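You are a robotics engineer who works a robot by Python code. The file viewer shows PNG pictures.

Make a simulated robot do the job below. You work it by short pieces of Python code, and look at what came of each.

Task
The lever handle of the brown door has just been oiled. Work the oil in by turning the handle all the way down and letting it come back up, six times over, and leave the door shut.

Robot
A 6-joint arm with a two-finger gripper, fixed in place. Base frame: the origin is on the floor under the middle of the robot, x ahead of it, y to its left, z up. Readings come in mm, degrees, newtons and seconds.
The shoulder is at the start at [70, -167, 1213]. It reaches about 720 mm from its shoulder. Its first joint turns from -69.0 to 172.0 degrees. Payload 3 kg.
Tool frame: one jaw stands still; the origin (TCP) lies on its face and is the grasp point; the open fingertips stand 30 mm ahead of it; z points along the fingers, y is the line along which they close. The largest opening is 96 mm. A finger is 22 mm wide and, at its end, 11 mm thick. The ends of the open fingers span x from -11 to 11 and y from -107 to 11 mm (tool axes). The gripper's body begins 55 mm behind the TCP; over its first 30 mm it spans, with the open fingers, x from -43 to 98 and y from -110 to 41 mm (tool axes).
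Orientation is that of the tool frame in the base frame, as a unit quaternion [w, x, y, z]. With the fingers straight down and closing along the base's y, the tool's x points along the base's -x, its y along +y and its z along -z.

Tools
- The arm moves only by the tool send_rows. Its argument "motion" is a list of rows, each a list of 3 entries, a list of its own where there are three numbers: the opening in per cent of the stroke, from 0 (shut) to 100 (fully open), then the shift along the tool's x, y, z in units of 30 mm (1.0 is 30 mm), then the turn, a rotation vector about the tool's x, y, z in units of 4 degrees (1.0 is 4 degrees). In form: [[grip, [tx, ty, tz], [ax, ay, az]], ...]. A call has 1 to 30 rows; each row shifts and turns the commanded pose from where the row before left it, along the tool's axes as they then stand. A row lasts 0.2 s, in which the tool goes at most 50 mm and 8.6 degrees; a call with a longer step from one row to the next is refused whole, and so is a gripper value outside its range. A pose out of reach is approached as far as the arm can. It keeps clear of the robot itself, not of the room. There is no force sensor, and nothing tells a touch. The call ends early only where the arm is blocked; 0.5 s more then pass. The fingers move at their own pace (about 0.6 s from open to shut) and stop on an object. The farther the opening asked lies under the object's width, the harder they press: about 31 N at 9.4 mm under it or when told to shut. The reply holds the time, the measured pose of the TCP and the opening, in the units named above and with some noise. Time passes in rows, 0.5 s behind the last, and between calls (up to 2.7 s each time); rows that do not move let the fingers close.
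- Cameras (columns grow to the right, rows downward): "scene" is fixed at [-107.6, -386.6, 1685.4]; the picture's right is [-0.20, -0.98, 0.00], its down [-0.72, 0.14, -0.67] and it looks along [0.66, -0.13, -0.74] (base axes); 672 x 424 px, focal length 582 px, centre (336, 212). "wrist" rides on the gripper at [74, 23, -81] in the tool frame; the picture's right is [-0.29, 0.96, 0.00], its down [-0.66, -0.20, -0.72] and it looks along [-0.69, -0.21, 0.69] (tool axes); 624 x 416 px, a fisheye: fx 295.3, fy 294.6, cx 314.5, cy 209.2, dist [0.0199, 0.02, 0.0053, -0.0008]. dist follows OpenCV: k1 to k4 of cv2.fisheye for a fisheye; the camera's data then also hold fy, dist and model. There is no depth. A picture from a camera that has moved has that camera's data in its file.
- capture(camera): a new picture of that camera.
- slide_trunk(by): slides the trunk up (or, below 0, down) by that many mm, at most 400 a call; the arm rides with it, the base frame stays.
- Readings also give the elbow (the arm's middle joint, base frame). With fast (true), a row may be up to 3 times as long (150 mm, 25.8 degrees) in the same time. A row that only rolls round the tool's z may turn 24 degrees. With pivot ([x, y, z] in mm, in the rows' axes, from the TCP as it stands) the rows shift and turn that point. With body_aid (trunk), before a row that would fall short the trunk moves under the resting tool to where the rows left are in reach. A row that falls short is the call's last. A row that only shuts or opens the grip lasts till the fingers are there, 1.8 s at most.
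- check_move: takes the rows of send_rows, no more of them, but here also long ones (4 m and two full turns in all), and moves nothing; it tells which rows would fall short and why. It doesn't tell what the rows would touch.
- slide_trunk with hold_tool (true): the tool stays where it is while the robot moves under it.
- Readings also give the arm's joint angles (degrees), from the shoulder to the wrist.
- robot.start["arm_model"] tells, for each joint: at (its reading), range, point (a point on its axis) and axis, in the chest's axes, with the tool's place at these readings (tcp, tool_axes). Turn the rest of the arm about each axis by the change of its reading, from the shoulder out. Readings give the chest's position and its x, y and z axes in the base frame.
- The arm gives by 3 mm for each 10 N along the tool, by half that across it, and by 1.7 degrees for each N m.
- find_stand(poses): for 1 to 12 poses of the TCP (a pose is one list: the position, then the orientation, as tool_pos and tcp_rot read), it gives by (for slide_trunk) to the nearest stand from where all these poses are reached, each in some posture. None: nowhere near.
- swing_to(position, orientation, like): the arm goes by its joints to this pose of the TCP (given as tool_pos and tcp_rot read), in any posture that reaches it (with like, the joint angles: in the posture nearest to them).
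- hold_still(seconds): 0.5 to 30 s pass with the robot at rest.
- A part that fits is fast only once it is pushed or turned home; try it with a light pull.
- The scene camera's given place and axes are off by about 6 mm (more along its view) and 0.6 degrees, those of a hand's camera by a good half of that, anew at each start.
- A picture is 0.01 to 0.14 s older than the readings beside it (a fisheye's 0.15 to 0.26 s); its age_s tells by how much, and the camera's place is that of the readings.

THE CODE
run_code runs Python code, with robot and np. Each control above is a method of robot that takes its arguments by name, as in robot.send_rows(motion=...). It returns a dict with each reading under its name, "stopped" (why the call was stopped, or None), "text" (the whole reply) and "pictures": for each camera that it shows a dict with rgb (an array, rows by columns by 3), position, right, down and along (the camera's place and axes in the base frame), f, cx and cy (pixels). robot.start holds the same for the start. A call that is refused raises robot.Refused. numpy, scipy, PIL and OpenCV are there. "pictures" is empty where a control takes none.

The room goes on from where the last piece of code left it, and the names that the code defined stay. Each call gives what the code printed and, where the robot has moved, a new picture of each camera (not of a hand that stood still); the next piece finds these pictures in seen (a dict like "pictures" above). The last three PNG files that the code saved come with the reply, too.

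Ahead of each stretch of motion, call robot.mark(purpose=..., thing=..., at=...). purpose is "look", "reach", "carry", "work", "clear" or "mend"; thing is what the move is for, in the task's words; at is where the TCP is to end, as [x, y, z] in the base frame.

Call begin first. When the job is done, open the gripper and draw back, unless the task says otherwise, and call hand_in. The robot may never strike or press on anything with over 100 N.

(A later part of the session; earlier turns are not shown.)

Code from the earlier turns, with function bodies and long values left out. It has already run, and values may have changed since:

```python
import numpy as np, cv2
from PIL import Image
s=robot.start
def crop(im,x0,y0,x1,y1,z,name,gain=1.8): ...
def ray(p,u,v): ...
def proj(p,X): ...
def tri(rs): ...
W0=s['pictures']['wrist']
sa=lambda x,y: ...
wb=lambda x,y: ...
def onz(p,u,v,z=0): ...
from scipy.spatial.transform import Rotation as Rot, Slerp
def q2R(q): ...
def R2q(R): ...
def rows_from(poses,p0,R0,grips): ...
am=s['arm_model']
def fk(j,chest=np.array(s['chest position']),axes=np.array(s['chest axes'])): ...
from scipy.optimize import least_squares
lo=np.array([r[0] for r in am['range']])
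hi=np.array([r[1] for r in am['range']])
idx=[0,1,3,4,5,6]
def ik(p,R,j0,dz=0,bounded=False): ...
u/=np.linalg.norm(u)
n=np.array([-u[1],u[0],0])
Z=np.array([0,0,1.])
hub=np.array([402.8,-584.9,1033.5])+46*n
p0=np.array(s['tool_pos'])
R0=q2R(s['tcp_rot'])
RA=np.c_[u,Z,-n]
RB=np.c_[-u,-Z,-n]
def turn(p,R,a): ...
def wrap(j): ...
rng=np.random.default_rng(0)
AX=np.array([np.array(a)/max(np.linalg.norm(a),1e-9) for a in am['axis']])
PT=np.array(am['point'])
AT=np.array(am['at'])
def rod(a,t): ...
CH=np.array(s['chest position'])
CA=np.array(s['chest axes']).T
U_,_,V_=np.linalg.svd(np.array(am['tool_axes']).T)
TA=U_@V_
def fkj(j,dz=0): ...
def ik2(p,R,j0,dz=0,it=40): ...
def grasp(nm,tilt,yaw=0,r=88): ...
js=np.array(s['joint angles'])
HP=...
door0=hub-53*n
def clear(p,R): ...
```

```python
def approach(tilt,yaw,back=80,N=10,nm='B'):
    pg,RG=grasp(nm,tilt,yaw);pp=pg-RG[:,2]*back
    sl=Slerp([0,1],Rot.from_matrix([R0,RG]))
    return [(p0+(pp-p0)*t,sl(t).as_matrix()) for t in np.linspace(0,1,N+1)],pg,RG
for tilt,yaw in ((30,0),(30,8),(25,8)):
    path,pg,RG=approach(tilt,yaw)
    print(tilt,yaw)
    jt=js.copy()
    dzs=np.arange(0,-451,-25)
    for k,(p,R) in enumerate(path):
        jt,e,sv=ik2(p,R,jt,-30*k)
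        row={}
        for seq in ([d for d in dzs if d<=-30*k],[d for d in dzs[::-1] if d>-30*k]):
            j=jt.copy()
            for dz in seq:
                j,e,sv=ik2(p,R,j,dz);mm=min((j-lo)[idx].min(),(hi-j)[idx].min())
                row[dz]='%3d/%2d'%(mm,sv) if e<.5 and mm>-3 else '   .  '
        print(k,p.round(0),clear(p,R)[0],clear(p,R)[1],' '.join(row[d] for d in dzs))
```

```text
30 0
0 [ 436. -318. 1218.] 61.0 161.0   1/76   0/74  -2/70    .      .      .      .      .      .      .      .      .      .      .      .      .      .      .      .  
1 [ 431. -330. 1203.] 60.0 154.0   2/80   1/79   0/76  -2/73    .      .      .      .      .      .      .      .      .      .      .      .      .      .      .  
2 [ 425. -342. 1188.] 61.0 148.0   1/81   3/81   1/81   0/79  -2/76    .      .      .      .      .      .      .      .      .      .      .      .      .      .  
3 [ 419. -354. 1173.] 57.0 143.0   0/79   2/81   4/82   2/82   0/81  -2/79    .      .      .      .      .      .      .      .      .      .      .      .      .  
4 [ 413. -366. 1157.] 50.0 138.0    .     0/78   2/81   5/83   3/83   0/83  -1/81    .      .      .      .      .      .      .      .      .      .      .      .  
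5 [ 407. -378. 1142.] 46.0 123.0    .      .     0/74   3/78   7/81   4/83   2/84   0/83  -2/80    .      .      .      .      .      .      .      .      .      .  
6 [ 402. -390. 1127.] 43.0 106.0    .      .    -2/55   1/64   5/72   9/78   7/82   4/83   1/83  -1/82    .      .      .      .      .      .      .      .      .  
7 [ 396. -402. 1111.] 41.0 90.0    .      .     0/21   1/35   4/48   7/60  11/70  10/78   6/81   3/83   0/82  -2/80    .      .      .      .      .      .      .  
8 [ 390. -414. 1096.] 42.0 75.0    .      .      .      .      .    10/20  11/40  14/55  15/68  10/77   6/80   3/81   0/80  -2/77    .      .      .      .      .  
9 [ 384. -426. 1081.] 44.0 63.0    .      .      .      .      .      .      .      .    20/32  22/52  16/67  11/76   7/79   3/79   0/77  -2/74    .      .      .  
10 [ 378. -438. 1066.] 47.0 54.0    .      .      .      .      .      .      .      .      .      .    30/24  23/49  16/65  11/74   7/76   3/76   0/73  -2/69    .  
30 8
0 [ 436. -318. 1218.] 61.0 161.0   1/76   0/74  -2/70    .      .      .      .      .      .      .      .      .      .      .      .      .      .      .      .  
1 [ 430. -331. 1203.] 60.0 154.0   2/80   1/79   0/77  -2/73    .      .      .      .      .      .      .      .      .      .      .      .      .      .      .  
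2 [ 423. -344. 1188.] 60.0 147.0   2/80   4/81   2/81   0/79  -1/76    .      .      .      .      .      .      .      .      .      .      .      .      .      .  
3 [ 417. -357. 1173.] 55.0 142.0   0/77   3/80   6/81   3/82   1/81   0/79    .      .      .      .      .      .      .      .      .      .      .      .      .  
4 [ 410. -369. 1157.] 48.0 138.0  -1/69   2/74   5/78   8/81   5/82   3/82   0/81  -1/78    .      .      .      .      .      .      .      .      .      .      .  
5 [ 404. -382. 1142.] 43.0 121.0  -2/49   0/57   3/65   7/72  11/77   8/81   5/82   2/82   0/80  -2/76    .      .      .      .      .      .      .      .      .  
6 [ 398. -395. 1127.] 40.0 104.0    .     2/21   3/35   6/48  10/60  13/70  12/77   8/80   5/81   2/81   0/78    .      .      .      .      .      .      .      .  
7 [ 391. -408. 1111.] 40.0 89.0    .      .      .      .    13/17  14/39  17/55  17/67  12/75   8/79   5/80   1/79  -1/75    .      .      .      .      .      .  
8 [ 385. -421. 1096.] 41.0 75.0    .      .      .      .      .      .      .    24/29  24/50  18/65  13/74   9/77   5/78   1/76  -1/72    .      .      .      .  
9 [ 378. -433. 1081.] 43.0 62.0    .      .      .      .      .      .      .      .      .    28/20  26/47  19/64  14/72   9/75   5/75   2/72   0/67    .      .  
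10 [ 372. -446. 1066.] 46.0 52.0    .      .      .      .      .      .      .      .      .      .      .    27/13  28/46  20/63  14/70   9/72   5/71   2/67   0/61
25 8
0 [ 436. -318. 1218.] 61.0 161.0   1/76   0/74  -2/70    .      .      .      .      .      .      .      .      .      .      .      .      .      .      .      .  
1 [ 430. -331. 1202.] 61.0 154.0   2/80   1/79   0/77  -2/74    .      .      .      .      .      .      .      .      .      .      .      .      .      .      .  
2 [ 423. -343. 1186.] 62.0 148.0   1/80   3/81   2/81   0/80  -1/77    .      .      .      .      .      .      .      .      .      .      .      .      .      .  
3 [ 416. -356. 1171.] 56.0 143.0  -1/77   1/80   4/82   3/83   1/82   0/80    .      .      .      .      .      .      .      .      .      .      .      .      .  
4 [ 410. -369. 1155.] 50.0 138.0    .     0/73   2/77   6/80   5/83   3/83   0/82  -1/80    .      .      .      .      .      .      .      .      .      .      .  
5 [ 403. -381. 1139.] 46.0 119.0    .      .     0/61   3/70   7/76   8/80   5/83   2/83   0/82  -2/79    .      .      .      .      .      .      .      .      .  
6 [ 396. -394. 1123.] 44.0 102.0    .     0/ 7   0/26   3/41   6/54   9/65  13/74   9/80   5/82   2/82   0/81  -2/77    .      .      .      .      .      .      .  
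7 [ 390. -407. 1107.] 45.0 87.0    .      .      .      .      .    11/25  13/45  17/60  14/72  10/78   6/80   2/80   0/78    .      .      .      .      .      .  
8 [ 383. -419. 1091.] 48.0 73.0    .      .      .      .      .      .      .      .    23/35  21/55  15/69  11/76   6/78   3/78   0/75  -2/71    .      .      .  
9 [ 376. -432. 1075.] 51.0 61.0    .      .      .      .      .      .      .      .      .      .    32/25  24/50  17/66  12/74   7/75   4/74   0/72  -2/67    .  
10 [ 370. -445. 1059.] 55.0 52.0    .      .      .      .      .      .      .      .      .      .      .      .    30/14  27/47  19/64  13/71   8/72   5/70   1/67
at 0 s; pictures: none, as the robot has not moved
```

```python
def ease(N):
    t=np.linspace(0,1,N+1)[1:];return 0.5*t+0.5*(3*t**2-2*t**3)
pg,RG=grasp('B',30,0,r=90); pg=pg-12*RG[:,2]
sl=Slerp([0,1],Rot.from_matrix([R0,RG]));RW=sl(0.8).as_matrix()
print('total turn',np.degrees(Rot.from_matrix(R0.T@RG).magnitude()))
W1=np.array([384,-414,1252.]);Wp=W1+[0,0,-192]
path=[(p0+(W1-p0)*t,sl(0.8*t).as_matrix()) for t in ease(10)]
grips=list(np.linspace(100,46,7)[1:])+[46]*4
j=js.copy()
def rep(p,R,j,dz):
    j,e,sv=ik2(p,R,j,dz);print(p.round(0),dz,j[idx].round(0),round(e,1),round(sv),clear(p,R));return j
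for p,R in path: j=rep(p,R,j,0)
for dz in (-192,-240,-280,-320): j=rep(Wp,RW,j,dz)
for t in (.25,.5,.75,1): j=rep(Wp+(pg-Wp)*t,sl(min(1,.8+.3*t)).as_matrix(),j,-320)
for a in (10,20,30,40,50,60): j=rep(*turn(pg,RG,a),j,-320)
def wcam(p,R):
    c=dict(W0);c['position']=p+R@R0.T@(W0['position']-p0)
    for k in('right','down','along'):c[k]=R@R0.T@W0[k]
    return c
for p,R in((W1,RW),(Wp,RW),(pg,RG)): print(proj(wcam(p,R),[hub-46*n,hub,hub+113*u]).round(0))
rows1=rows_from(path,p0,R0,grips)
print(robot.check_move(motion=rows1)['text'])
```

```text
total turn 74.22111917023061
[ 433. -324. 1220.] 0 [-18. 146.  74. -35.  84. 169.] 0.0 78 (np.float64(61.0), np.float64(167.0))
[ 428. -333. 1223.] 0 [-15. 145.  77. -40.  82. 168.] 0.0 80 (np.float64(61.0), np.float64(176.0))
[ 423. -343. 1227.] 0 [-12. 144.  80. -46.  80. 167.] 0.0 82 (np.float64(62.0), np.float64(187.0))
[ 417. -354. 1231.] 0 [ -7. 143.  84. -52.  77. 166.] 0.0 83 (np.float64(58.0), np.float64(201.0))
[ 410. -366. 1235.] 0 [ -3. 141.  89. -60.  75. 166.] 0.0 83 (np.float64(52.0), np.float64(202.0))
[ 404. -378. 1239.] 0 [  2. 139.  93. -68.  74. 165.] 0.0 81 (np.float64(48.0), np.float64(199.0))
[ 398. -389. 1243.] 0 [  7. 135.  98. -77.  74. 164.] 0.0 76 (np.float64(46.0), np.float64(199.0))
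[ 392. -399. 1247.] 0 [ 12. 131. 102. -85.  75. 163.] 0.0 66 (np.float64(45.0), np.float64(200.0))
[ 387. -408. 1250.] 0 [ 17. 125. 105. -93.  77. 162.] 0.0 52 (np.float64(45.0), np.float64(202.0))
[ 384. -414. 1252.] 0 [ 22. 120. 108. -99.  81. 159.] 0.0 39 (np.float64(46.0), np.float64(203.0))
[ 384. -414. 1060.] -192 [ 22. 120. 108. -99.  81. 159.] 0.0 39 (np.float64(46.0), np.float64(70.0))
[ 384. -414. 1060.] -240 [ 19. 131. 100. -87.  75. 153.] 0.0 68 (np.float64(46.0), np.float64(70.0))
[ 384. -414. 1060.] -280 [ 18. 138.  93. -78.  74. 147.] 0.0 80 (np.float64(46.0), np.float64(70.0))
[ 384. -414. 1060.] -320 [ 15. 144.  84. -71.  75. 140.] 0.0 82 (np.float64(46.0), np.float64(70.0))
[ 393. -430. 1053.] -320 [ 16. 140.  86. -77.  71. 139.] 0.0 78 (np.float64(33.0), np.float64(51.0))
[ 403. -446. 1046.] -320 [ 18. 135.  89. -85.  67. 137.] 0.0 73 (np.float64(20.0), np.float64(34.0))
[ 412. -462. 1039.] -320 [ 19. 131.  89. -90.  65. 136.] 0.0 68 (np.float64(6.0), np.float64(23.0))
[ 422. -478. 1032.] -320 [ 16. 129.  86. -91.  63. 134.] 0.0 65 (np.float64(-12.0), np.float64(27.0))
[ 421. -479. 1016.] -320 [ 14. 131.  89. -96.  65. 132.] 0.0 67 (np.float64(-12.0), np.float64(40.0))
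[ 418. -482. 1001.] -320 [  12.  131.   92. -102.   67.  130.] 0.0 67 (np.float64(-12.0), np.float64(52.0))
[ 413. -487.  987.] -320 [  10.  131.   95. -108.   70.  128.] 0.0 64 (np.float64(-12.0), np.float64(63.0))
[ 406. -494.  974.] -320 [   9.  130.   99. -115.   74.  125.] 0.0 57 (np.float64(-12.0), np.float64(65.0))
[ 399. -502.  963.] -320 [   9.  127.  102. -123.   79.  120.] 0.0 47 (np.float64(-12.0), np.float64(66.0))
[ 389. -511.  955.] -320 [  11.  121.  106. -132.   85.  113.] 0.0 31 (np.float64(-12.0), np.float64(68.0))
[[344. -71.]
 [379. -90.]
 [423.  24.]]
[[158.   7.]
 [168. -18.]
 [268. 137.]]
[[178. -19.]
 [190. -43.]
 [310. 216.]]
every row is in reach
at 0 s; pictures: scene, wrist
```

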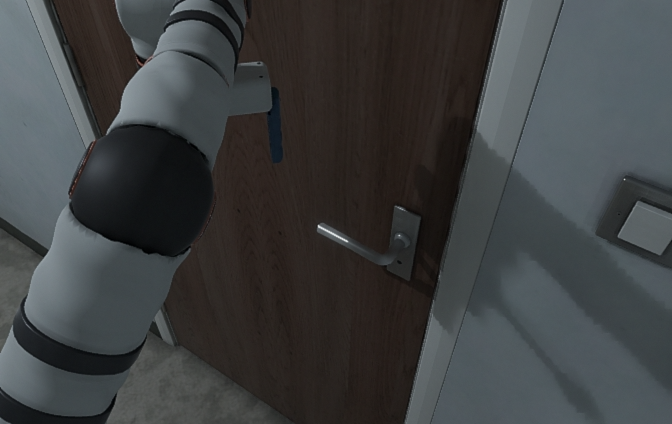

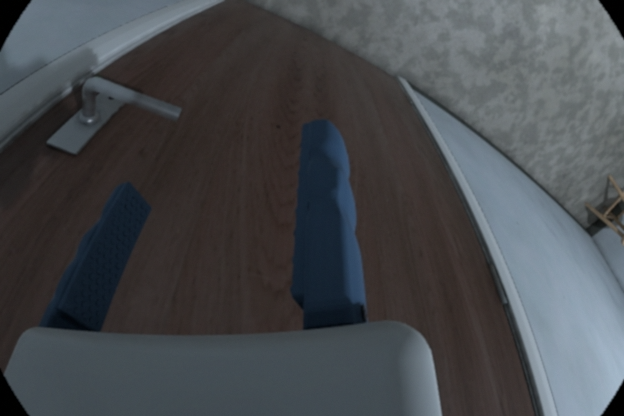

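```python
def avg(cam,N=5):
    ps=[robot.capture(camera=cam) for i in range(N)]
    P=[x['pictures'][cam] for x in ps];c=dict(P[-1])
    c['rgb']=np.mean([p['rgb'] for p in P],0)
    for k in('position','right','down','along'):c[k]=np.mean([p[k] for p in P],0)
    c['tp']=np.mean([x['tool_pos'] for x in ps],0) if 'tool_pos' in ps[0] else None
    c['last']=ps[-1]
    return c
SA0=avg('scene');WA0=avg('wrist')
print(WA0['last']['text'])
robot.mark(purpose='reach',thing='lever handle of the brown door',at=[float(x) for x in pg])
r=robot.send_rows(motion=rows1);print(r['text'])
```

```text
taken
time_s: 2.6
tool_pos: [382.3, -412.8, 1252.9]
tcp_rot: [0.161, -0.278, 0.868, -0.379]
gripper_width: 43.5
joint angles: [22.2, 120.8, 0.0, 108.6, -98.3, 80.4, 159.8]
elbow: [46.2, -391.2, 1351.5]
joints allow a turn about the tool's z of: [10.0, -330.0]
trunk travel left (down, up): [-791.0, 149.0]
chest position: [0.3, -2.3, 1213.7]
chest axes: [[1.0, 0.0, -0.0001], [0.0, 1.0, 0.0021], [0.0001, -0.0021, 1.0]]
at 3 s; pictures: scene, wrist
```

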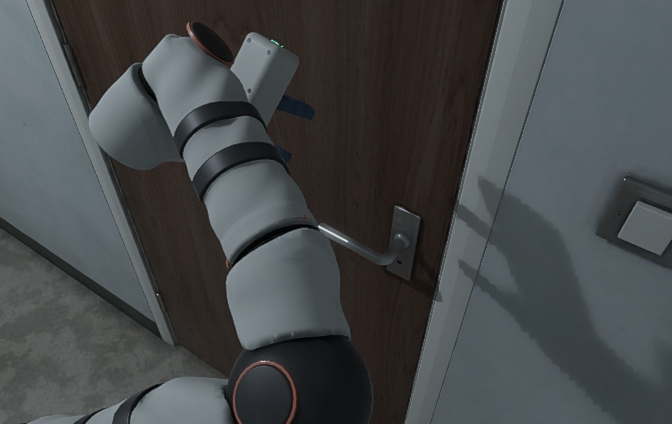

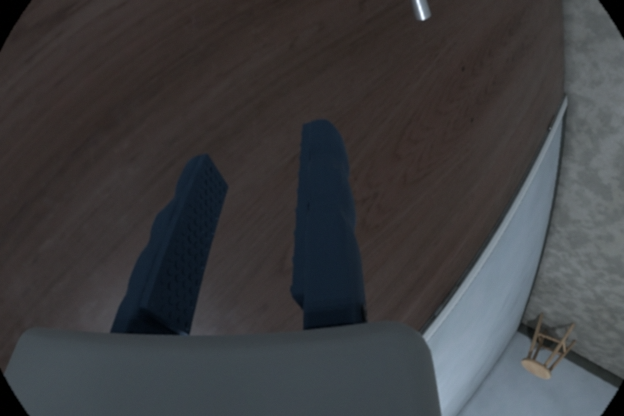

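```python
WA1=avg('wrist',3);r1=r
r=robot.slide_trunk(by=-192);print(r['text'])
r=robot.slide_trunk(by=-128,hold_tool=True);print(r['text'])
r2=r
WA2=avg('wrist');SA2=avg('scene')
crop(WA2['rgb'],100,0,400,220,4,'a.png',2.2)
crop(SA2['rgb'],230,130,480,320,5,'b.png')
```

```text
time_s: 5.4
tool_pos: [382.2, -412.9, 1061.7]
tcp_rot: [0.161, -0.277, 0.869, -0.378]
gripper_width: 43.5
joint angles: [22.2, 120.7, 0.0, 108.4, -98.4, 80.4, 159.6]
elbow: [43.2, -394.1, 1158.5]
trunk travel left (down, up): [-599.0, 341.0]
chest position: [-0.2, -3.5, 1022.0]
chest axes: [[1.0, 0.0, 0.0001], [0.0, 1.0, 0.0027], [-0.0001, -0.0027, 1.0]]
time_s: 7.8
tool_pos: [384.0, -412.8, 1061.7]
tcp_rot: [0.161, -0.278, 0.868, -0.379]
gripper_width: 43.5
joint angles: [15.2, 144.8, 0.0, 84.4, -70.3, 74.6, 139.6]
elbow: [42.3, -316.4, 1108.5]
trunk travel left (down, up): [-471.0, 469.0]
chest position: [-0.7, -1.8, 892.9]
chest axes: [[1.0, 0.0, 0.0], [0.0, 1.0, 0.0023], [0.0, -0.0023, 1.0]]
at 8 s; pictures: scene, wrist, a.png, b.png
```

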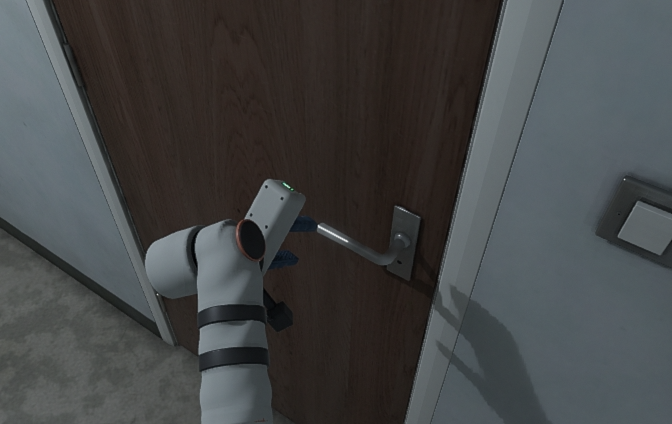

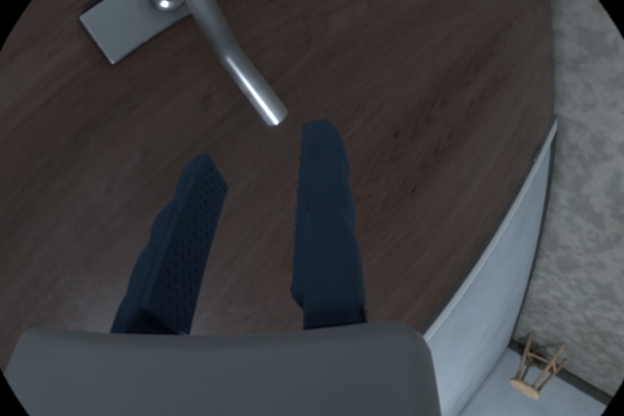

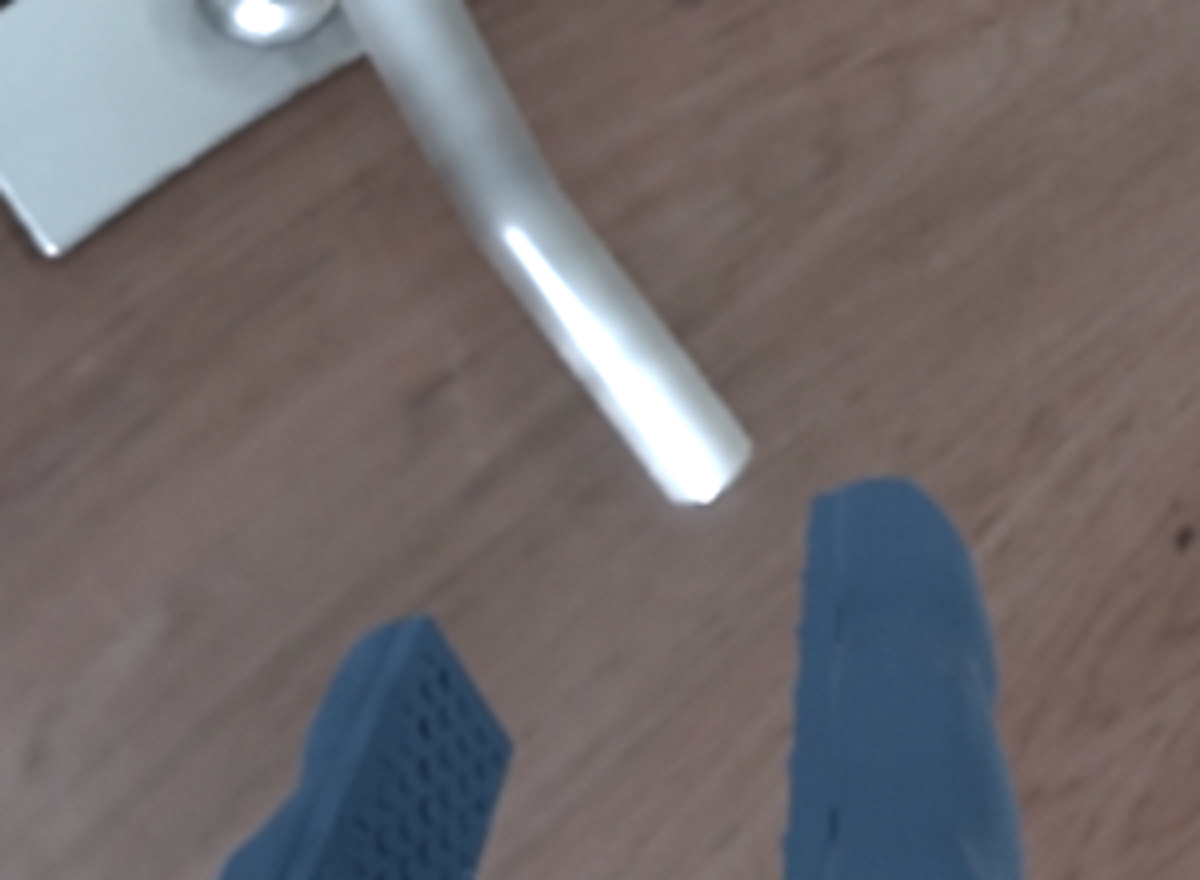

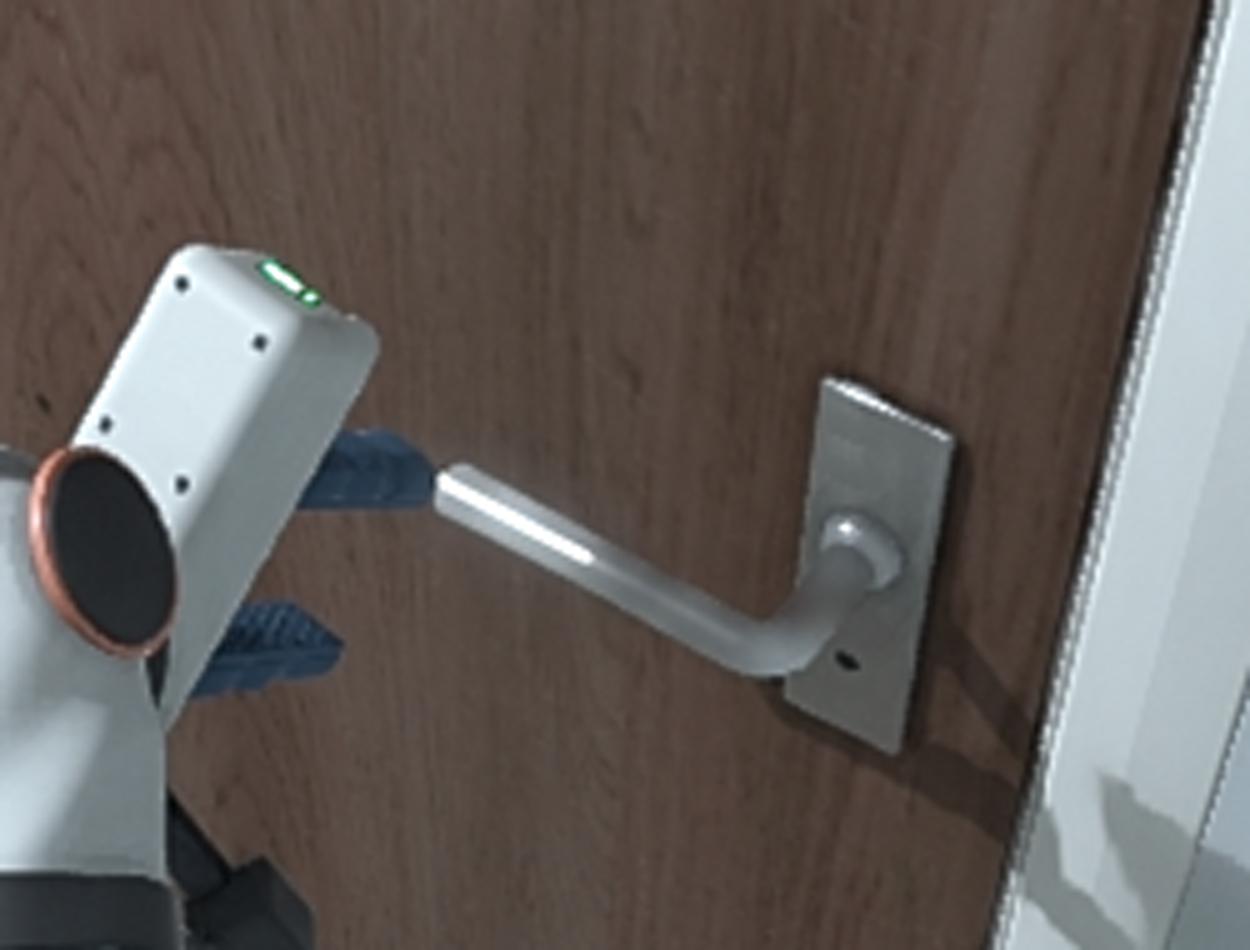

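```python
pc=np.array(r2['tool_pos']);Rc=q2R(r2['tcp_rot'])
print(proj(WA2,pc+np.array([[11,-43.5,30],[-11,-43.5,30],[11,0,30],[-11,0,30]])@Rc.T).round(1))
print(proj(SA2,pc+np.array([[11,-43.5,30],[-11,-43.5,30],[11,0,30],[-11,0,30]])@Rc.T).round(1))
def rect(c,off,u0=-100,u1=500,z0=-250,z1=250,k=1.0):
    uu,zz=np.meshgrid(np.arange(u0,u1,1/k),np.arange(z1,z0,-1/k))
    X=hub-off*n+uu[...,None]*u+zz[...,None]*Z
    P=proj(c,X.reshape(-1,3)).reshape(uu.shape+(2,)).astype(np.float32)
    return cv2.remap(c['rgb'].astype(np.float32),P[...,0],P[...,1],cv2.INTER_CUBIC)
ims=[rect(c,58) for c in (SA2,WA0,WA1,WA2)]
im=np.vstack([np.hstack(ims[:2]),np.hstack(ims[2:])])
Image.fromarray(np.clip(im*2.6,0,255).astype(np.uint8)).save('a.png')
crop(WA2['rgb'],60,0,310,140,5,'b.png',1.3)
crop(WA0['rgb'],30,55,200,170,7,'c.png',1.8)
```

```text
[[220.  158.7]
 [240.2 190.7]
 [306.1 133.5]
 [320.3 170.7]]
[[315.5 234.2]
 [303.9 225.5]
 [300.9 260.3]
 [289.6 251.4]]
at 8 s; pictures: a.png, b.png, c.png
```

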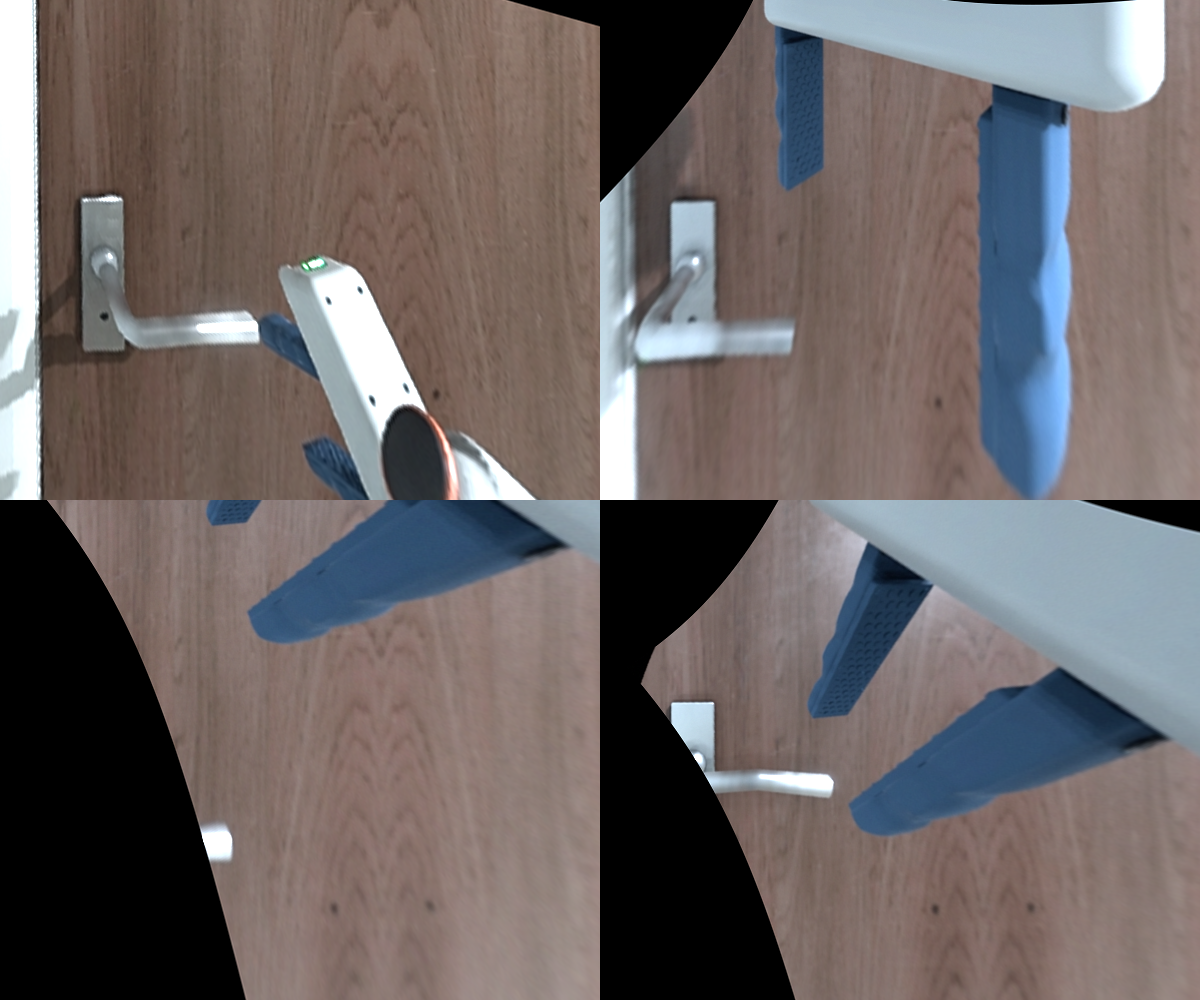

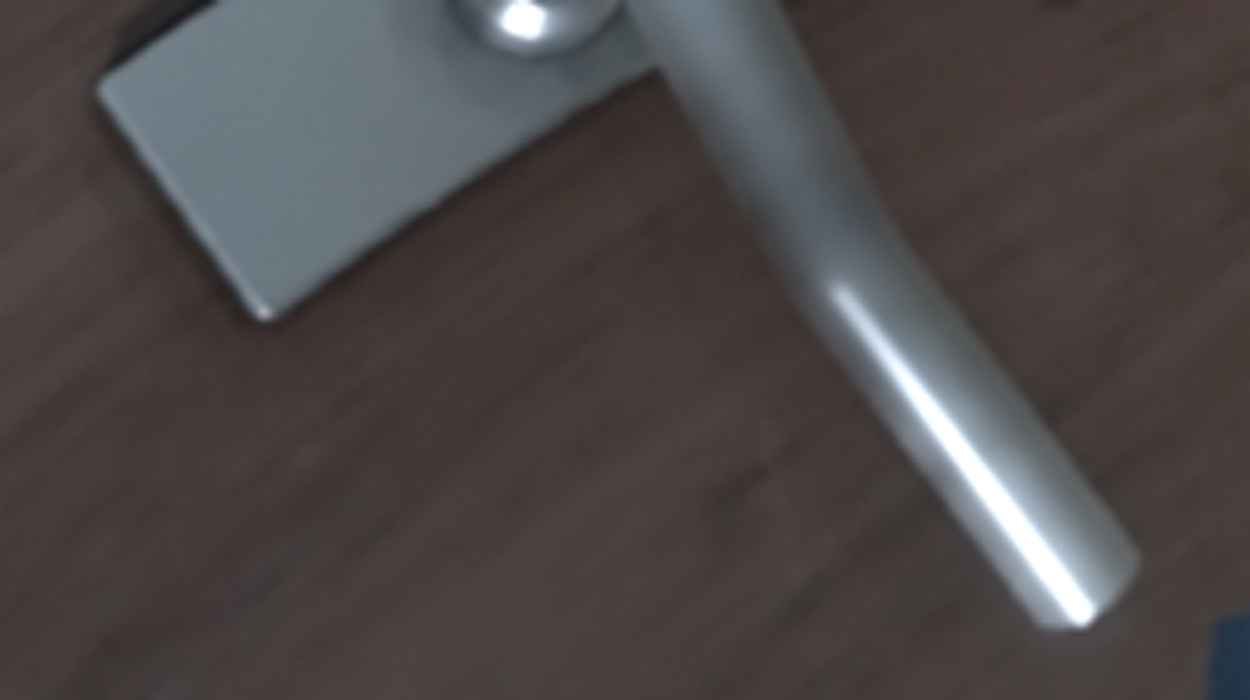

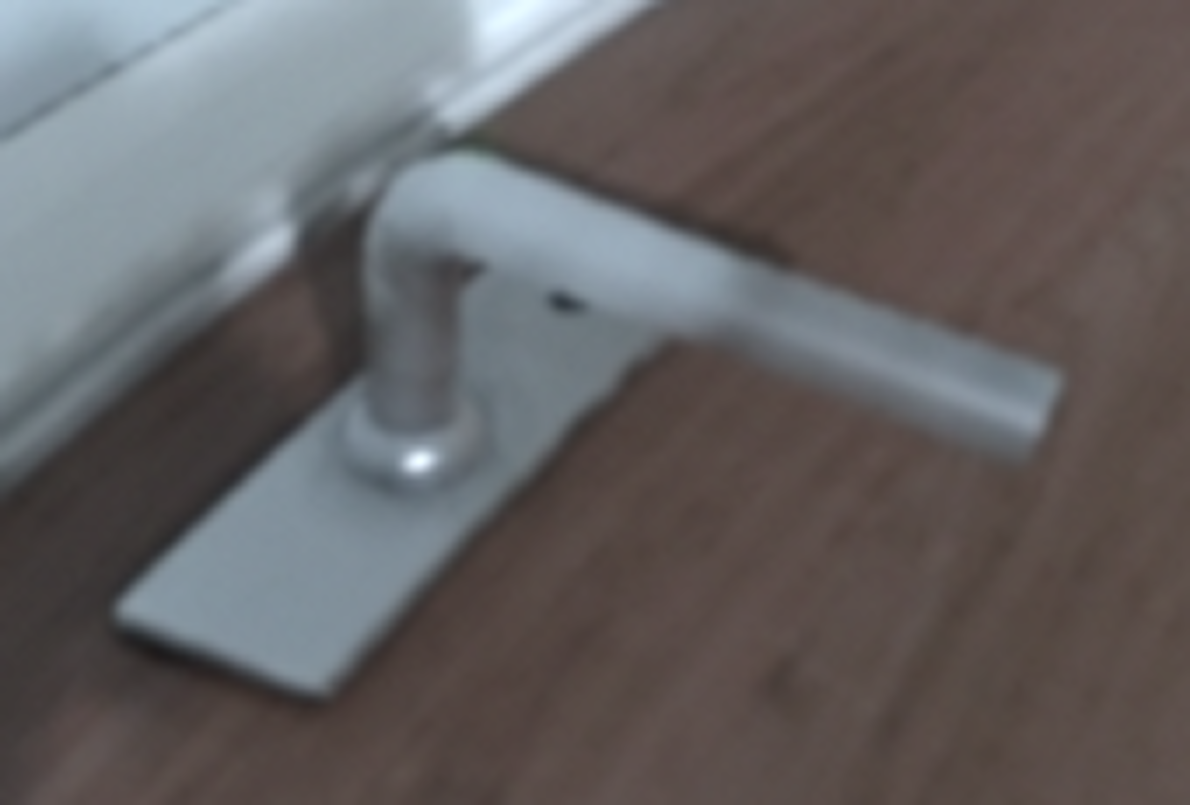

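```python
cams={'S':SA2,'W0':WA0,'W1':WA1,'W2':WA2}
toolR={'W0':R0,'W1':q2R(r1['tcp_rot']),'W2':Rc}
U0,U1,Z0,Z1=-100,700,-700,300
def prep(c):
    im=rect(c,58,U0,U1,Z0,Z1);g=im.mean(2)
    m=(im[...,0]>im[...,2]*1.08)&(g>15)&(g<110)
    m=cv2.erode(cv2.morphologyEx(m.astype(np.uint8),cv2.MORPH_CLOSE,np.ones((3,3))),np.ones((7,7)))>0
    L=np.log(g.clip(5));h=cv2.GaussianBlur(L,(0,0),1.8)-cv2.GaussianBlur(L,(0,0),6)
    return h.astype(np.float32),m
PR={k:prep(c) for k,c in cams.items()}
def X_of(px,py): return hub-58*n+(U0+px)*u+(Z1-py)*Z
matches=[]
for a,b in (('W2','W1'),('W2','W0'),('W1','W0'),('W2','S'),('W1','S'),('W0','S')):
    (A,ma),(B,mb)=PR[a],PR[b];hw=26;sr=14;cnt=0;ds=[]
    for y in range(hw+sr,A.shape[0]-hw-sr,26):
        for x in range(hw+sr,A.shape[1]-hw-sr,26):
            if not(ma[y-hw:y+hw,x-hw:x+hw].all() and mb[y-hw-8:y+hw+8,x-hw-8:x+hw+8].all()):continue
            T=A[y-hw:y+hw,x-hw:x+hw];C=cv2.matchTemplate(B[y-hw-sr:y+hw+sr,x-hw-sr:x+hw+sr],T,cv2.TM_CCOEFF_NORMED)
            iy,ix=np.unravel_index(C.argmax(),C.shape)
            if C.max()<.7 or min(ix,iy)<2 or max(ix,iy)>2*sr-2:continue
            cxx=2*C[iy,ix]-C[iy,ix-1]-C[iy,ix+1];cyy=2*C[iy,ix]-C[iy-1,ix]-C[iy+1,ix]
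            if cyy<0.004:continue
            dx=ix-sr+(C[iy,ix+1]-C[iy,ix-1])/2/cxx;dy=iy-sr+(C[iy+1,ix]-C[iy-1,ix])/2/cyy
            matches.append((a,proj(cams[a],X_of(x,y))[0],b,proj(cams[b],X_of(x+dx,y+dy))[0],cyy));ds.append((dx,dy))
    print(a,b,len(ds),np.median(ds,0).round(1) if ds else '')
w2=lambda x,y:(60+(x+.5)/5-.5,(y+.5)/5-.5)
feat={'TL':{'S':sa(757,126),'W0':wb(328,697),'W2':w2(265,322)},'TR':{'S':sa(967,215),'W0':wb(113,613),'W2':w2(98,92)},
      'key':{'S':sa(797,578),'W0':wb(566,300)},
      'tip':{'S':sa(160,297),'W0':wb(1042,415),'W2':w2(1088,592),'W1':(424.5,18)}}
def corr(k,x):
    c=dict(cams[k])
    if k=='S': dt=x[0:3];Q=Rot.from_rotvec(np.radians(x[3:6])).as_matrix()
    else: dt=toolR[k]@x[6:9];Q=Rot.from_rotvec(toolR[k]@np.radians(x[9:12])).as_matrix()
    c['position']=c['position']+dt
    for a in('right','down','along'):c[a]=Q@c[a]
    return c
def res(x):
    cs={k:corr(k,x) for k in cams}
    nn=rod(Z,np.radians(x[12]))@n;d0=hub-(58+x[13])*n;out=[]
    def hit(k,uv):
        o,d=ray(cs[k],*uv);return o+d*((d0-o)@nn)/(d@nn)
    for a,pa,b,pb,cyy in matches:
        e=hit(a,pa)-hit(b,pb);out+=[e@u/1.5,e[2]/2.5]
    for i,(k,f) in enumerate(feat.items()):
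        X=x[14+3*i:17+3*i]
        for c,uv in f.items(): out+=list((proj(cs[c],X)[0]-uv)/(0.6 if k!='tip' else 1.2))
    out+=list(x[0:3]/5)+list(x[3:6]/.5)+list(x[6:9]/3)+list(x[9:12]/.35)
    return np.array(out)
x0=np.r_[np.zeros(14),421,-575,1089,392,-604,1090,404,-587,980,449,-472,1035]
sol=least_squares(res,x0,loss='soft_l1');x=sol.x
print(x[:14].round(2),np.sqrt(np.mean(sol.fun**2)))
for i,k in enumerate(feat):
    X=x[14+3*i:17+3*i];print(k,X.round(1),((X-hub)@np.c_[u,n,Z]).round(1),[(c,(proj(corr(c,x),X)[0]-uv).round(1)) for c,uv in feat[k].items()])
FT=pc+np.array([[11,-43.5,30],[-11,-43.5,30],[11,0,30],[-11,0,30]])@Rc.T
print(proj(corr('W2',x),FT).round(1),proj(corr('S',x),FT).round(1))
```

```text
W2 W1 246 [-0.9 -0.9]
W2 W0 244 [ 3.  -9.8]
W1 W0 242 [ 4.2 -6.1]
W2 S 32 [ 7.6 -9.4]
W1 S 80 [  5.1 -11.1]
W0 S 218 [ 1.  -6.6]
[-5.93 -3.2  -5.54 -0.38 -0.09  0.08 -1.03 -4.67  1.34 -0.03  0.09  0.17
 -0.91  0.72] 0.6609589321182074
TL [ 420.6 -583.1 1083.9] [ 13.7 -57.5  50.4] [('S', array([-0.1, -0.3])), ('W0', array([-0.3, -0.1])), ('W2', array([ 0.2, -0. ]))]
TR [ 391.9 -612.5 1084.1] [-27.4 -57.4  50.6] [('S', array([-0.3,  0.4])), ('W0', array([0.6, 0.9])), ('W2', array([-0.3, -0.3]))]
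key [ 403.8 -595.7  971.6] [ -7.1 -54.3 -61.9] [('S', array([-0.1,  0.2])), ('W0', array([-0.1,  0.2]))]
tip [ 451.3 -480.8 1023.2] [108.4  -8.2 -10.3] [('S', array([-0.3,  0.9])), ('W0', array([0.7, 0.5])), ('W2', array([-0.2,  0.3])), ('W1', array([-0.2, -1. ]))]
[[227.2 156.8]
 [247.4 189.6]
 [316.1 131. ]
 [329.8 169.1]] [[310.2 230.2]
 [298.6 221.5]
 [295.5 256.4]
 [284.2 247.5]]
at 8 s; pictures: none, as the robot has not moved
```

```python
def overlay(c,box,z,pts,name,gain=2.2,cols=None):
    x0_,y0_,x1_,y1_=box
    im=np.clip(c['rgb'][y0_:y1_,x0_:x1_].astype(float)*gain,0,255).astype(np.uint8)
    im=np.ascontiguousarray(cv2.resize(im,None,fx=z,fy=z,interpolation=cv2.INTER_CUBIC))
    for k,P in enumerate(pts):
        q=(proj(c,P)-[x0_,y0_]+.5)*z-.5
        cv2.polylines(im,[q.round().astype(np.int32)],False,[(255,0,0),(0,255,0),(255,255,0),(255,0,255)][k%4],1,cv2.LINE_AA)
    Image.fromarray(im).save(name)
def pad(p,R,y):
    a=np.array([[11,y,z] for z in np.linspace(-50,30,9)]+[[-11,y,z] for z in np.linspace(30,-50,9)])
    return p+a@R.T
overlay(WA2,(90,100,400,350),4,[pad(pc,Rc,-43.5),pad(pc,Rc,0),pad(pc,Rc,11)],'a.png',3)
overlay(WA0,(20,100,400,350),3,[pad(p0,R0,-95.8),pad(p0,R0,0),pad(p0,R0,11)],'b.png',2.5)
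overlay(SA2,(260,205,340,280),12,[pad(pc,Rc,-43.5),pad(pc,Rc,0)],'c.png',2.5)
```

```text
at 8 s; pictures: a.png, b.png, c.png
```

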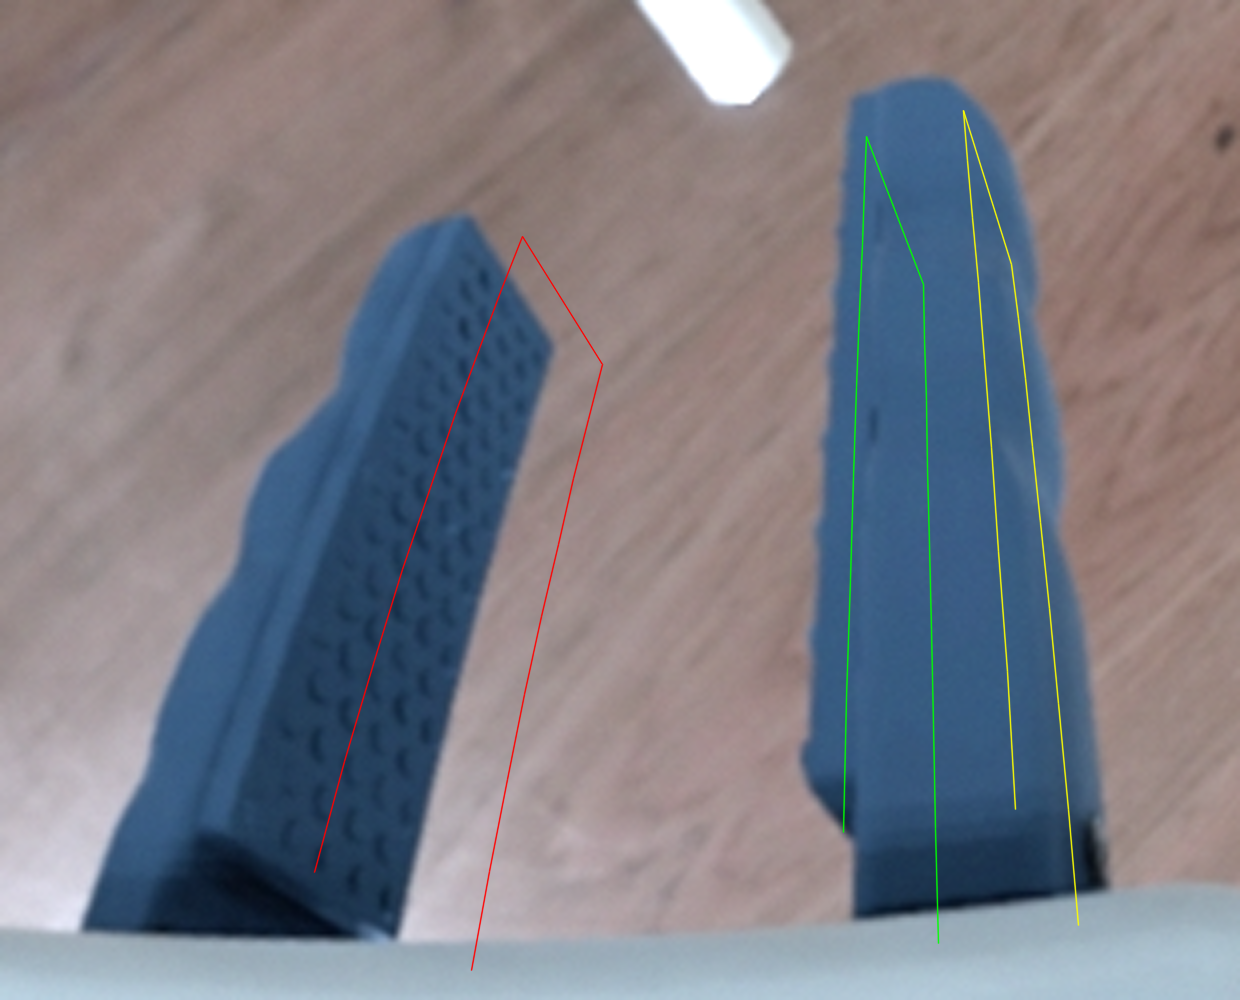

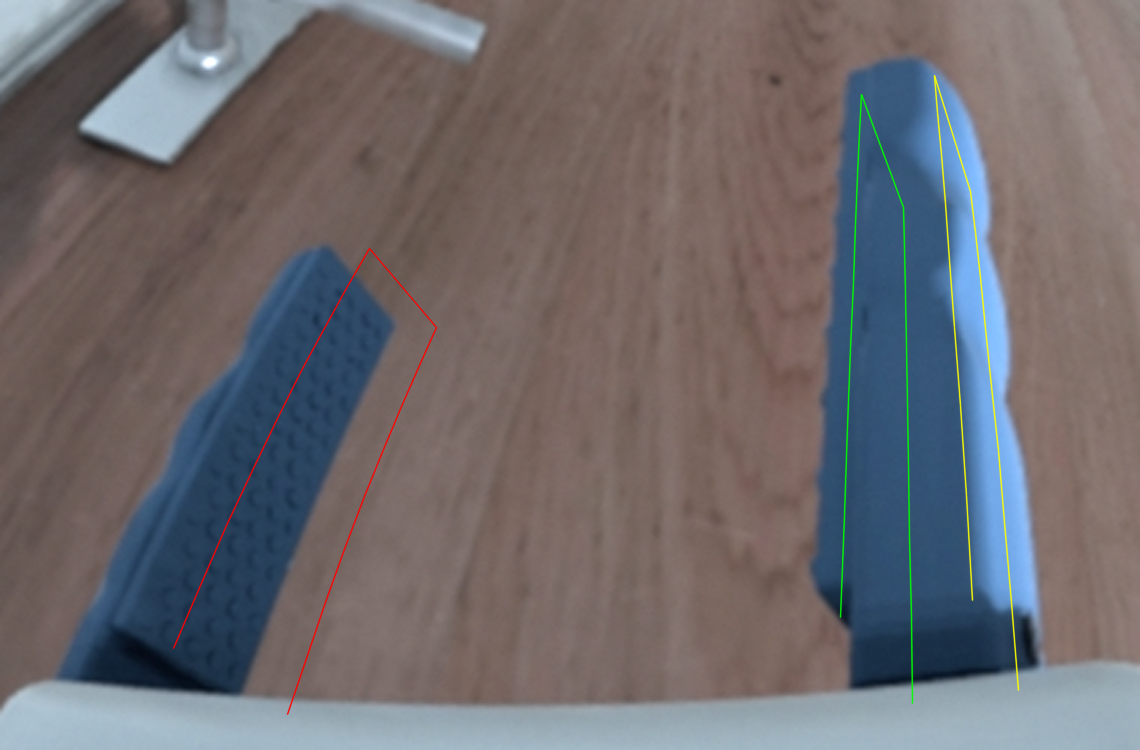

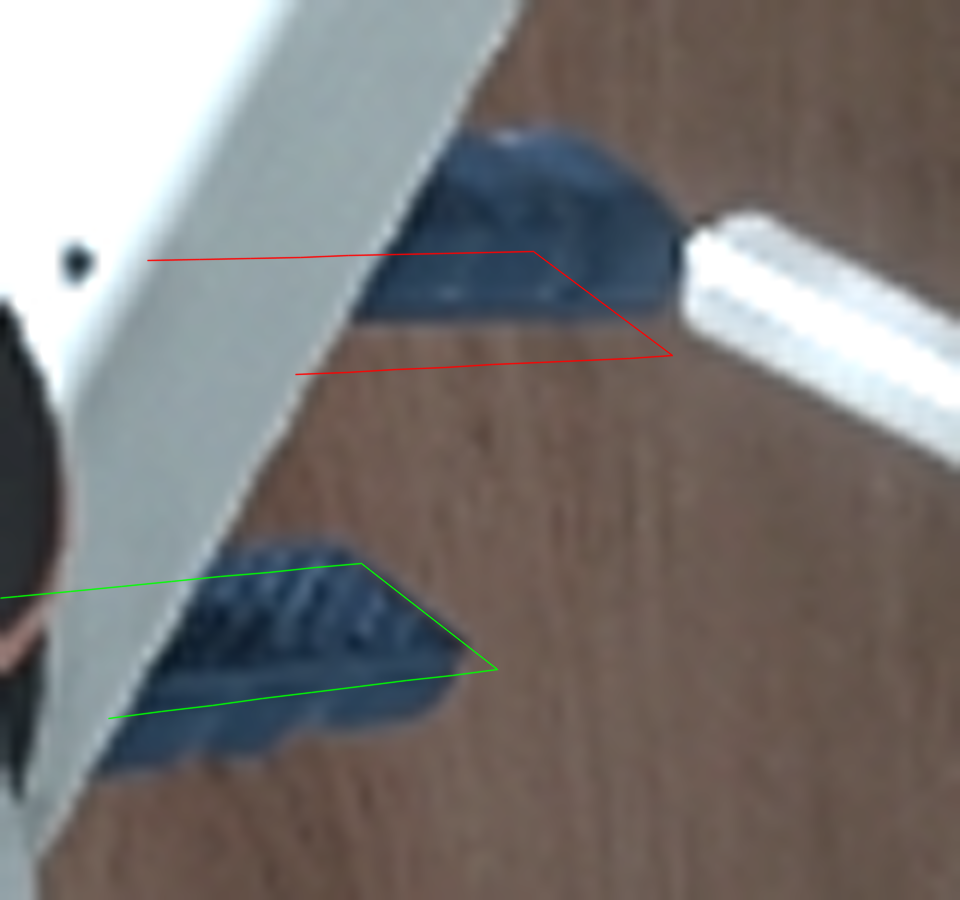

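```python
fobs=[('W2',(11,-43.5,30),(90+471/4,100+215/4)),('W2',(-11,-43.5,30),(90+553/4,100+345/4)),('W2',(11,0,30),(90+851/4,100+96/4)),
      ('W0',(11,-95.8,30),(20+326/3,100+245/3)),('W0',(-11,-95.8,30),(20+394/3,100+324/3)),
      ('S',(11,0,30),(260+475/12-.45,205+645/12-.45)),('S',(-11,0,30),(260+345/12-.45,205+540/12-.45)),('S',(11,-43.5,30),(260+700/12-.45,205+315/12-.45))]
tp={'W0':(p0,R0),'W2':(pc,Rc),'S':(pc,Rc)}
def corr2(k,x):
    c=corr(k,x);y=x[26:]
    if k!='S':
        c['f']=c['f']*(1+y[0]/100);c['fy']=c['fy']*(1+y[0]/100);c['cx']+=y[1];c['cy']+=y[2]
        i={'W0':0,'W1':1,'W2':2}[k];z=y[7+6*i:13+6*i]
        c['position']=c['position']+z[:3];Q=Rot.from_rotvec(np.radians(z[3:])).as_matrix()
        for a in('right','down','along'):c[a]=Q@c[a]
    else: c['f']=c['f']*(1+y[3]/100)
    return c
ms=matches[::2]
def res2(x,fs=1,ps=1):
    cs={k:corr2(k,x) for k in cams};y=x[26:]
    nn=rod(Z,np.radians(x[12]))@n;d0=hub-(58+x[13])*n;out=[]
    def hit(k,uv):
        o,d=ray(cs[k],*uv);return o+d*((d0-o)@nn)/(d@nn)
    for a,pa,b,pb,cyy in ms:
        e=hit(a,pa)-hit(b,pb);out+=[e@u/2,e[2]/4]
    for i,(k,f) in enumerate(feat.items()):
        X=x[14+3*i:17+3*i]
        for c,uv in f.items(): out+=list((proj(cs[c],X)[0]-uv)/(0.6 if k!='tip' else 1.2))
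    for c,P,uv in fobs:
        P=np.array(P,float);P[1]+=y[4] if P[1]==0 else -y[5];P[2]+=y[6]
        out+=list((proj(cs[c],tp[c][0]+tp[c][1]@P)[0]-uv)/(1 if c!='S' else .6))
    out+=list(x[0:3]/5)+list(x[3:6]/.5)+list(x[6:9]/3)+list(x[9:12]/.35)
    out+=[y[0]/.7/fs,y[1]/2/fs,y[2]/2/fs,y[3]/.7/fs,y[4]/2,y[5]/4,y[6]/1.5]+list(y[7:]/np.tile([.5,.5,.5,.15,.15,.15],3)/ps)
    return np.array(out)
xs=np.r_[x,np.zeros(25)]
sol2=least_squares(res2,xs,max_nfev=12);x2=sol2.x
print(x2[:14].round(2),x2[26:33].round(2),x2[33:].reshape(3,6).round(2),np.sqrt(np.mean(sol2.fun**2)),sol2.cost)
for i,k in enumerate(feat):
    X=x2[14+3*i:17+3*i];print(k,X.round(1),((X-hub)@np.c_[u,n,Z]).round(1),[(c,(proj(corr2(c,x2),X)[0]-uv).round(1)) for c,uv in feat[k].items()])
print(sol2.fun[-53:-37].round(1))
```

```text
[-4.95  2.28 -4.37 -0.35 -0.12  0.14 -6.79  0.74  3.64  0.05  0.04  0.14
 -0.81  3.66] [ 0.49 -0.68 -0.15  0.43  1.39  1.91 -0.01] [[-0.47  0.3  -0.04  0.11  0.1  -0.01]
 [ 0.47  0.18 -0.17 -0.03 -0.12  0.06]
 [ 0.19  0.03  0.38 -0.03 -0.01 -0.02]] 0.30090395914114615 51.564348200972034
TL [ 427.6 -579.  1078.8] [ 21.5 -59.6  45.3] [('S', array([ 0.3, -0.2])), ('W0', array([-0.8, -0.3])), ('W2', array([0.5, 0.3]))]
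TR [ 398.4 -608.2 1079. ] [-19.8 -59.1  45.5] [('S', array([-0.1,  0.7])), ('W0', array([-0. ,  0.5])), ('W2', array([-0. ,  0.1]))]
key [ 411.5 -591.3  965.2] [  1.4 -56.7 -68.3] [('S', array([-0.1,  0.1])), ('W0', array([-0. ,  0.1]))]
tip [ 458.5 -475.8 1017.5] [117.1  -9.9 -16. ] [('S', array([-0.1,  1.1])), ('W0', array([0.7, 0.2])), ('W2', array([0.1, 0.8])), ('W1', array([-0.8, -1.2]))]
[-1.2 -0.8  0.2  0.4  0.2 -0.7 -0.2 -0.9  0.6 -0.   0.7 -0.4 -0.2 -0.6
 -4.  -1.6]
at 8 s; pictures: none, as the robot has not moved
```

```python
CS={k:corr2(k,x2) for k in cams}
nn=rod(Z,np.radians(x2[12]))@n;uu=rod(Z,np.radians(x2[12]))@u
TL,TR,KEY,TIP=[x2[14+3*i:17+3*i] for i in range(4)]
B_,e=tri([ray(CS['S'],*sa(818,402)),ray(CS['W0'],*wb(413,432))]);print('boss',B_.round(1),e)
O=(TL+TR)/2;O[2]=B_[2];F=np.c_[uu,nn,Z]
print('boss',((B_-O)@F).round(1),'tip',((TIP-O)@F).round(1),'key',((KEY-O)@F).round(1),'door',((hub-(58+x2[13])*n)-O)@nn)
from scipy.ndimage import map_coordinates
def edges(c,uv):
    P=O+uv*uu+50*nn
    v=c['position']-P;v-=uu*(v@uu);v/=np.linalg.norm(v);w=np.cross(uu,v)
    t=np.arange(-22,22,.1);q=proj(c,P+t[:,None]*w)
    g=np.array([map_coordinates(c['rgb'][...,k].astype(float),[q[:,1],q[:,0]],order=1,mode='nearest') for k in range(3)])
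    b=np.log(g[2]);bg=np.median(np.r_[b[:30],b[-30:]]);m=np.where(g[2]>np.exp(bg)*1.45)[0]
    return P+t[m[0]]*w,P+t[m[-1]]*w
cl=[]
for uv in (30,40,50,60,70,80,90,100,110):
    rs=[];ds=[]
    for k in('S','W0','W2'):
        if k=='W0' and uv<70 or k=='W2' and uv<40: continue
        a,b=edges(CS[k],uv);o=CS[k]['position'].copy();m=(a+b)/2;o=o+uu*((m-o)@uu)
        rs.append((o,(m-o)/np.linalg.norm(m-o)));ds.append(np.linalg.norm(a-b))
    if len(rs)>1:
        X,e=tri(rs);print(((X-O)@F).round(1),np.round(e,1),np.round(ds,1));cl.append(X)
ln=np.array([O+t*nn for t in np.linspace(0,50,6)])
overlay(CS['S'],(300,190,450,300),7,[np.array(cl),ln],'a.png',1.6)
overlay(CS['W0'],(30,55,200,170),6,[np.array(cl),ln],'b.png',1.8)
overlay(CS['W2'],(60,0,310,140),4,[np.array(cl),ln],'c.png',1.4)
```

```text
boss [ 410.1 -590.  1019.7] [np.float64(0.5085724725950058), np.float64(0.5085724725951077)]
boss [0.5 4.6 0. ] tip [115.5  51.1  -2.2] key [  0.5   2.7 -54.4] door -2.288807450328362
[40.  56.2  3.2] [0. 0.] [13.5 12.2]
[50. 55.  3.] [0. 0.] [15.  10.5]
[60.  54.6  3.4] [0. 0.] [15.  12.3]
[70.  54.8  3.3] [0.6 0.6 0. ] [16.3 14.  14.1]
[80.  54.   2.3] [0.8 0.7 0. ] [17.6 13.3 14.9]
[90.  53.   0.7] [0.8 0.8 0. ] [17.6 12.7 15.8]
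[100.   51.5  -0.8] [0.7 0.6 0. ] [18.1 14.5 16.7]
[110.   51.   -1.8] [0.9 0.8 0. ] [17.8 13.8 17.6]
at 8 s; pictures: a.png, b.png, c.png
```

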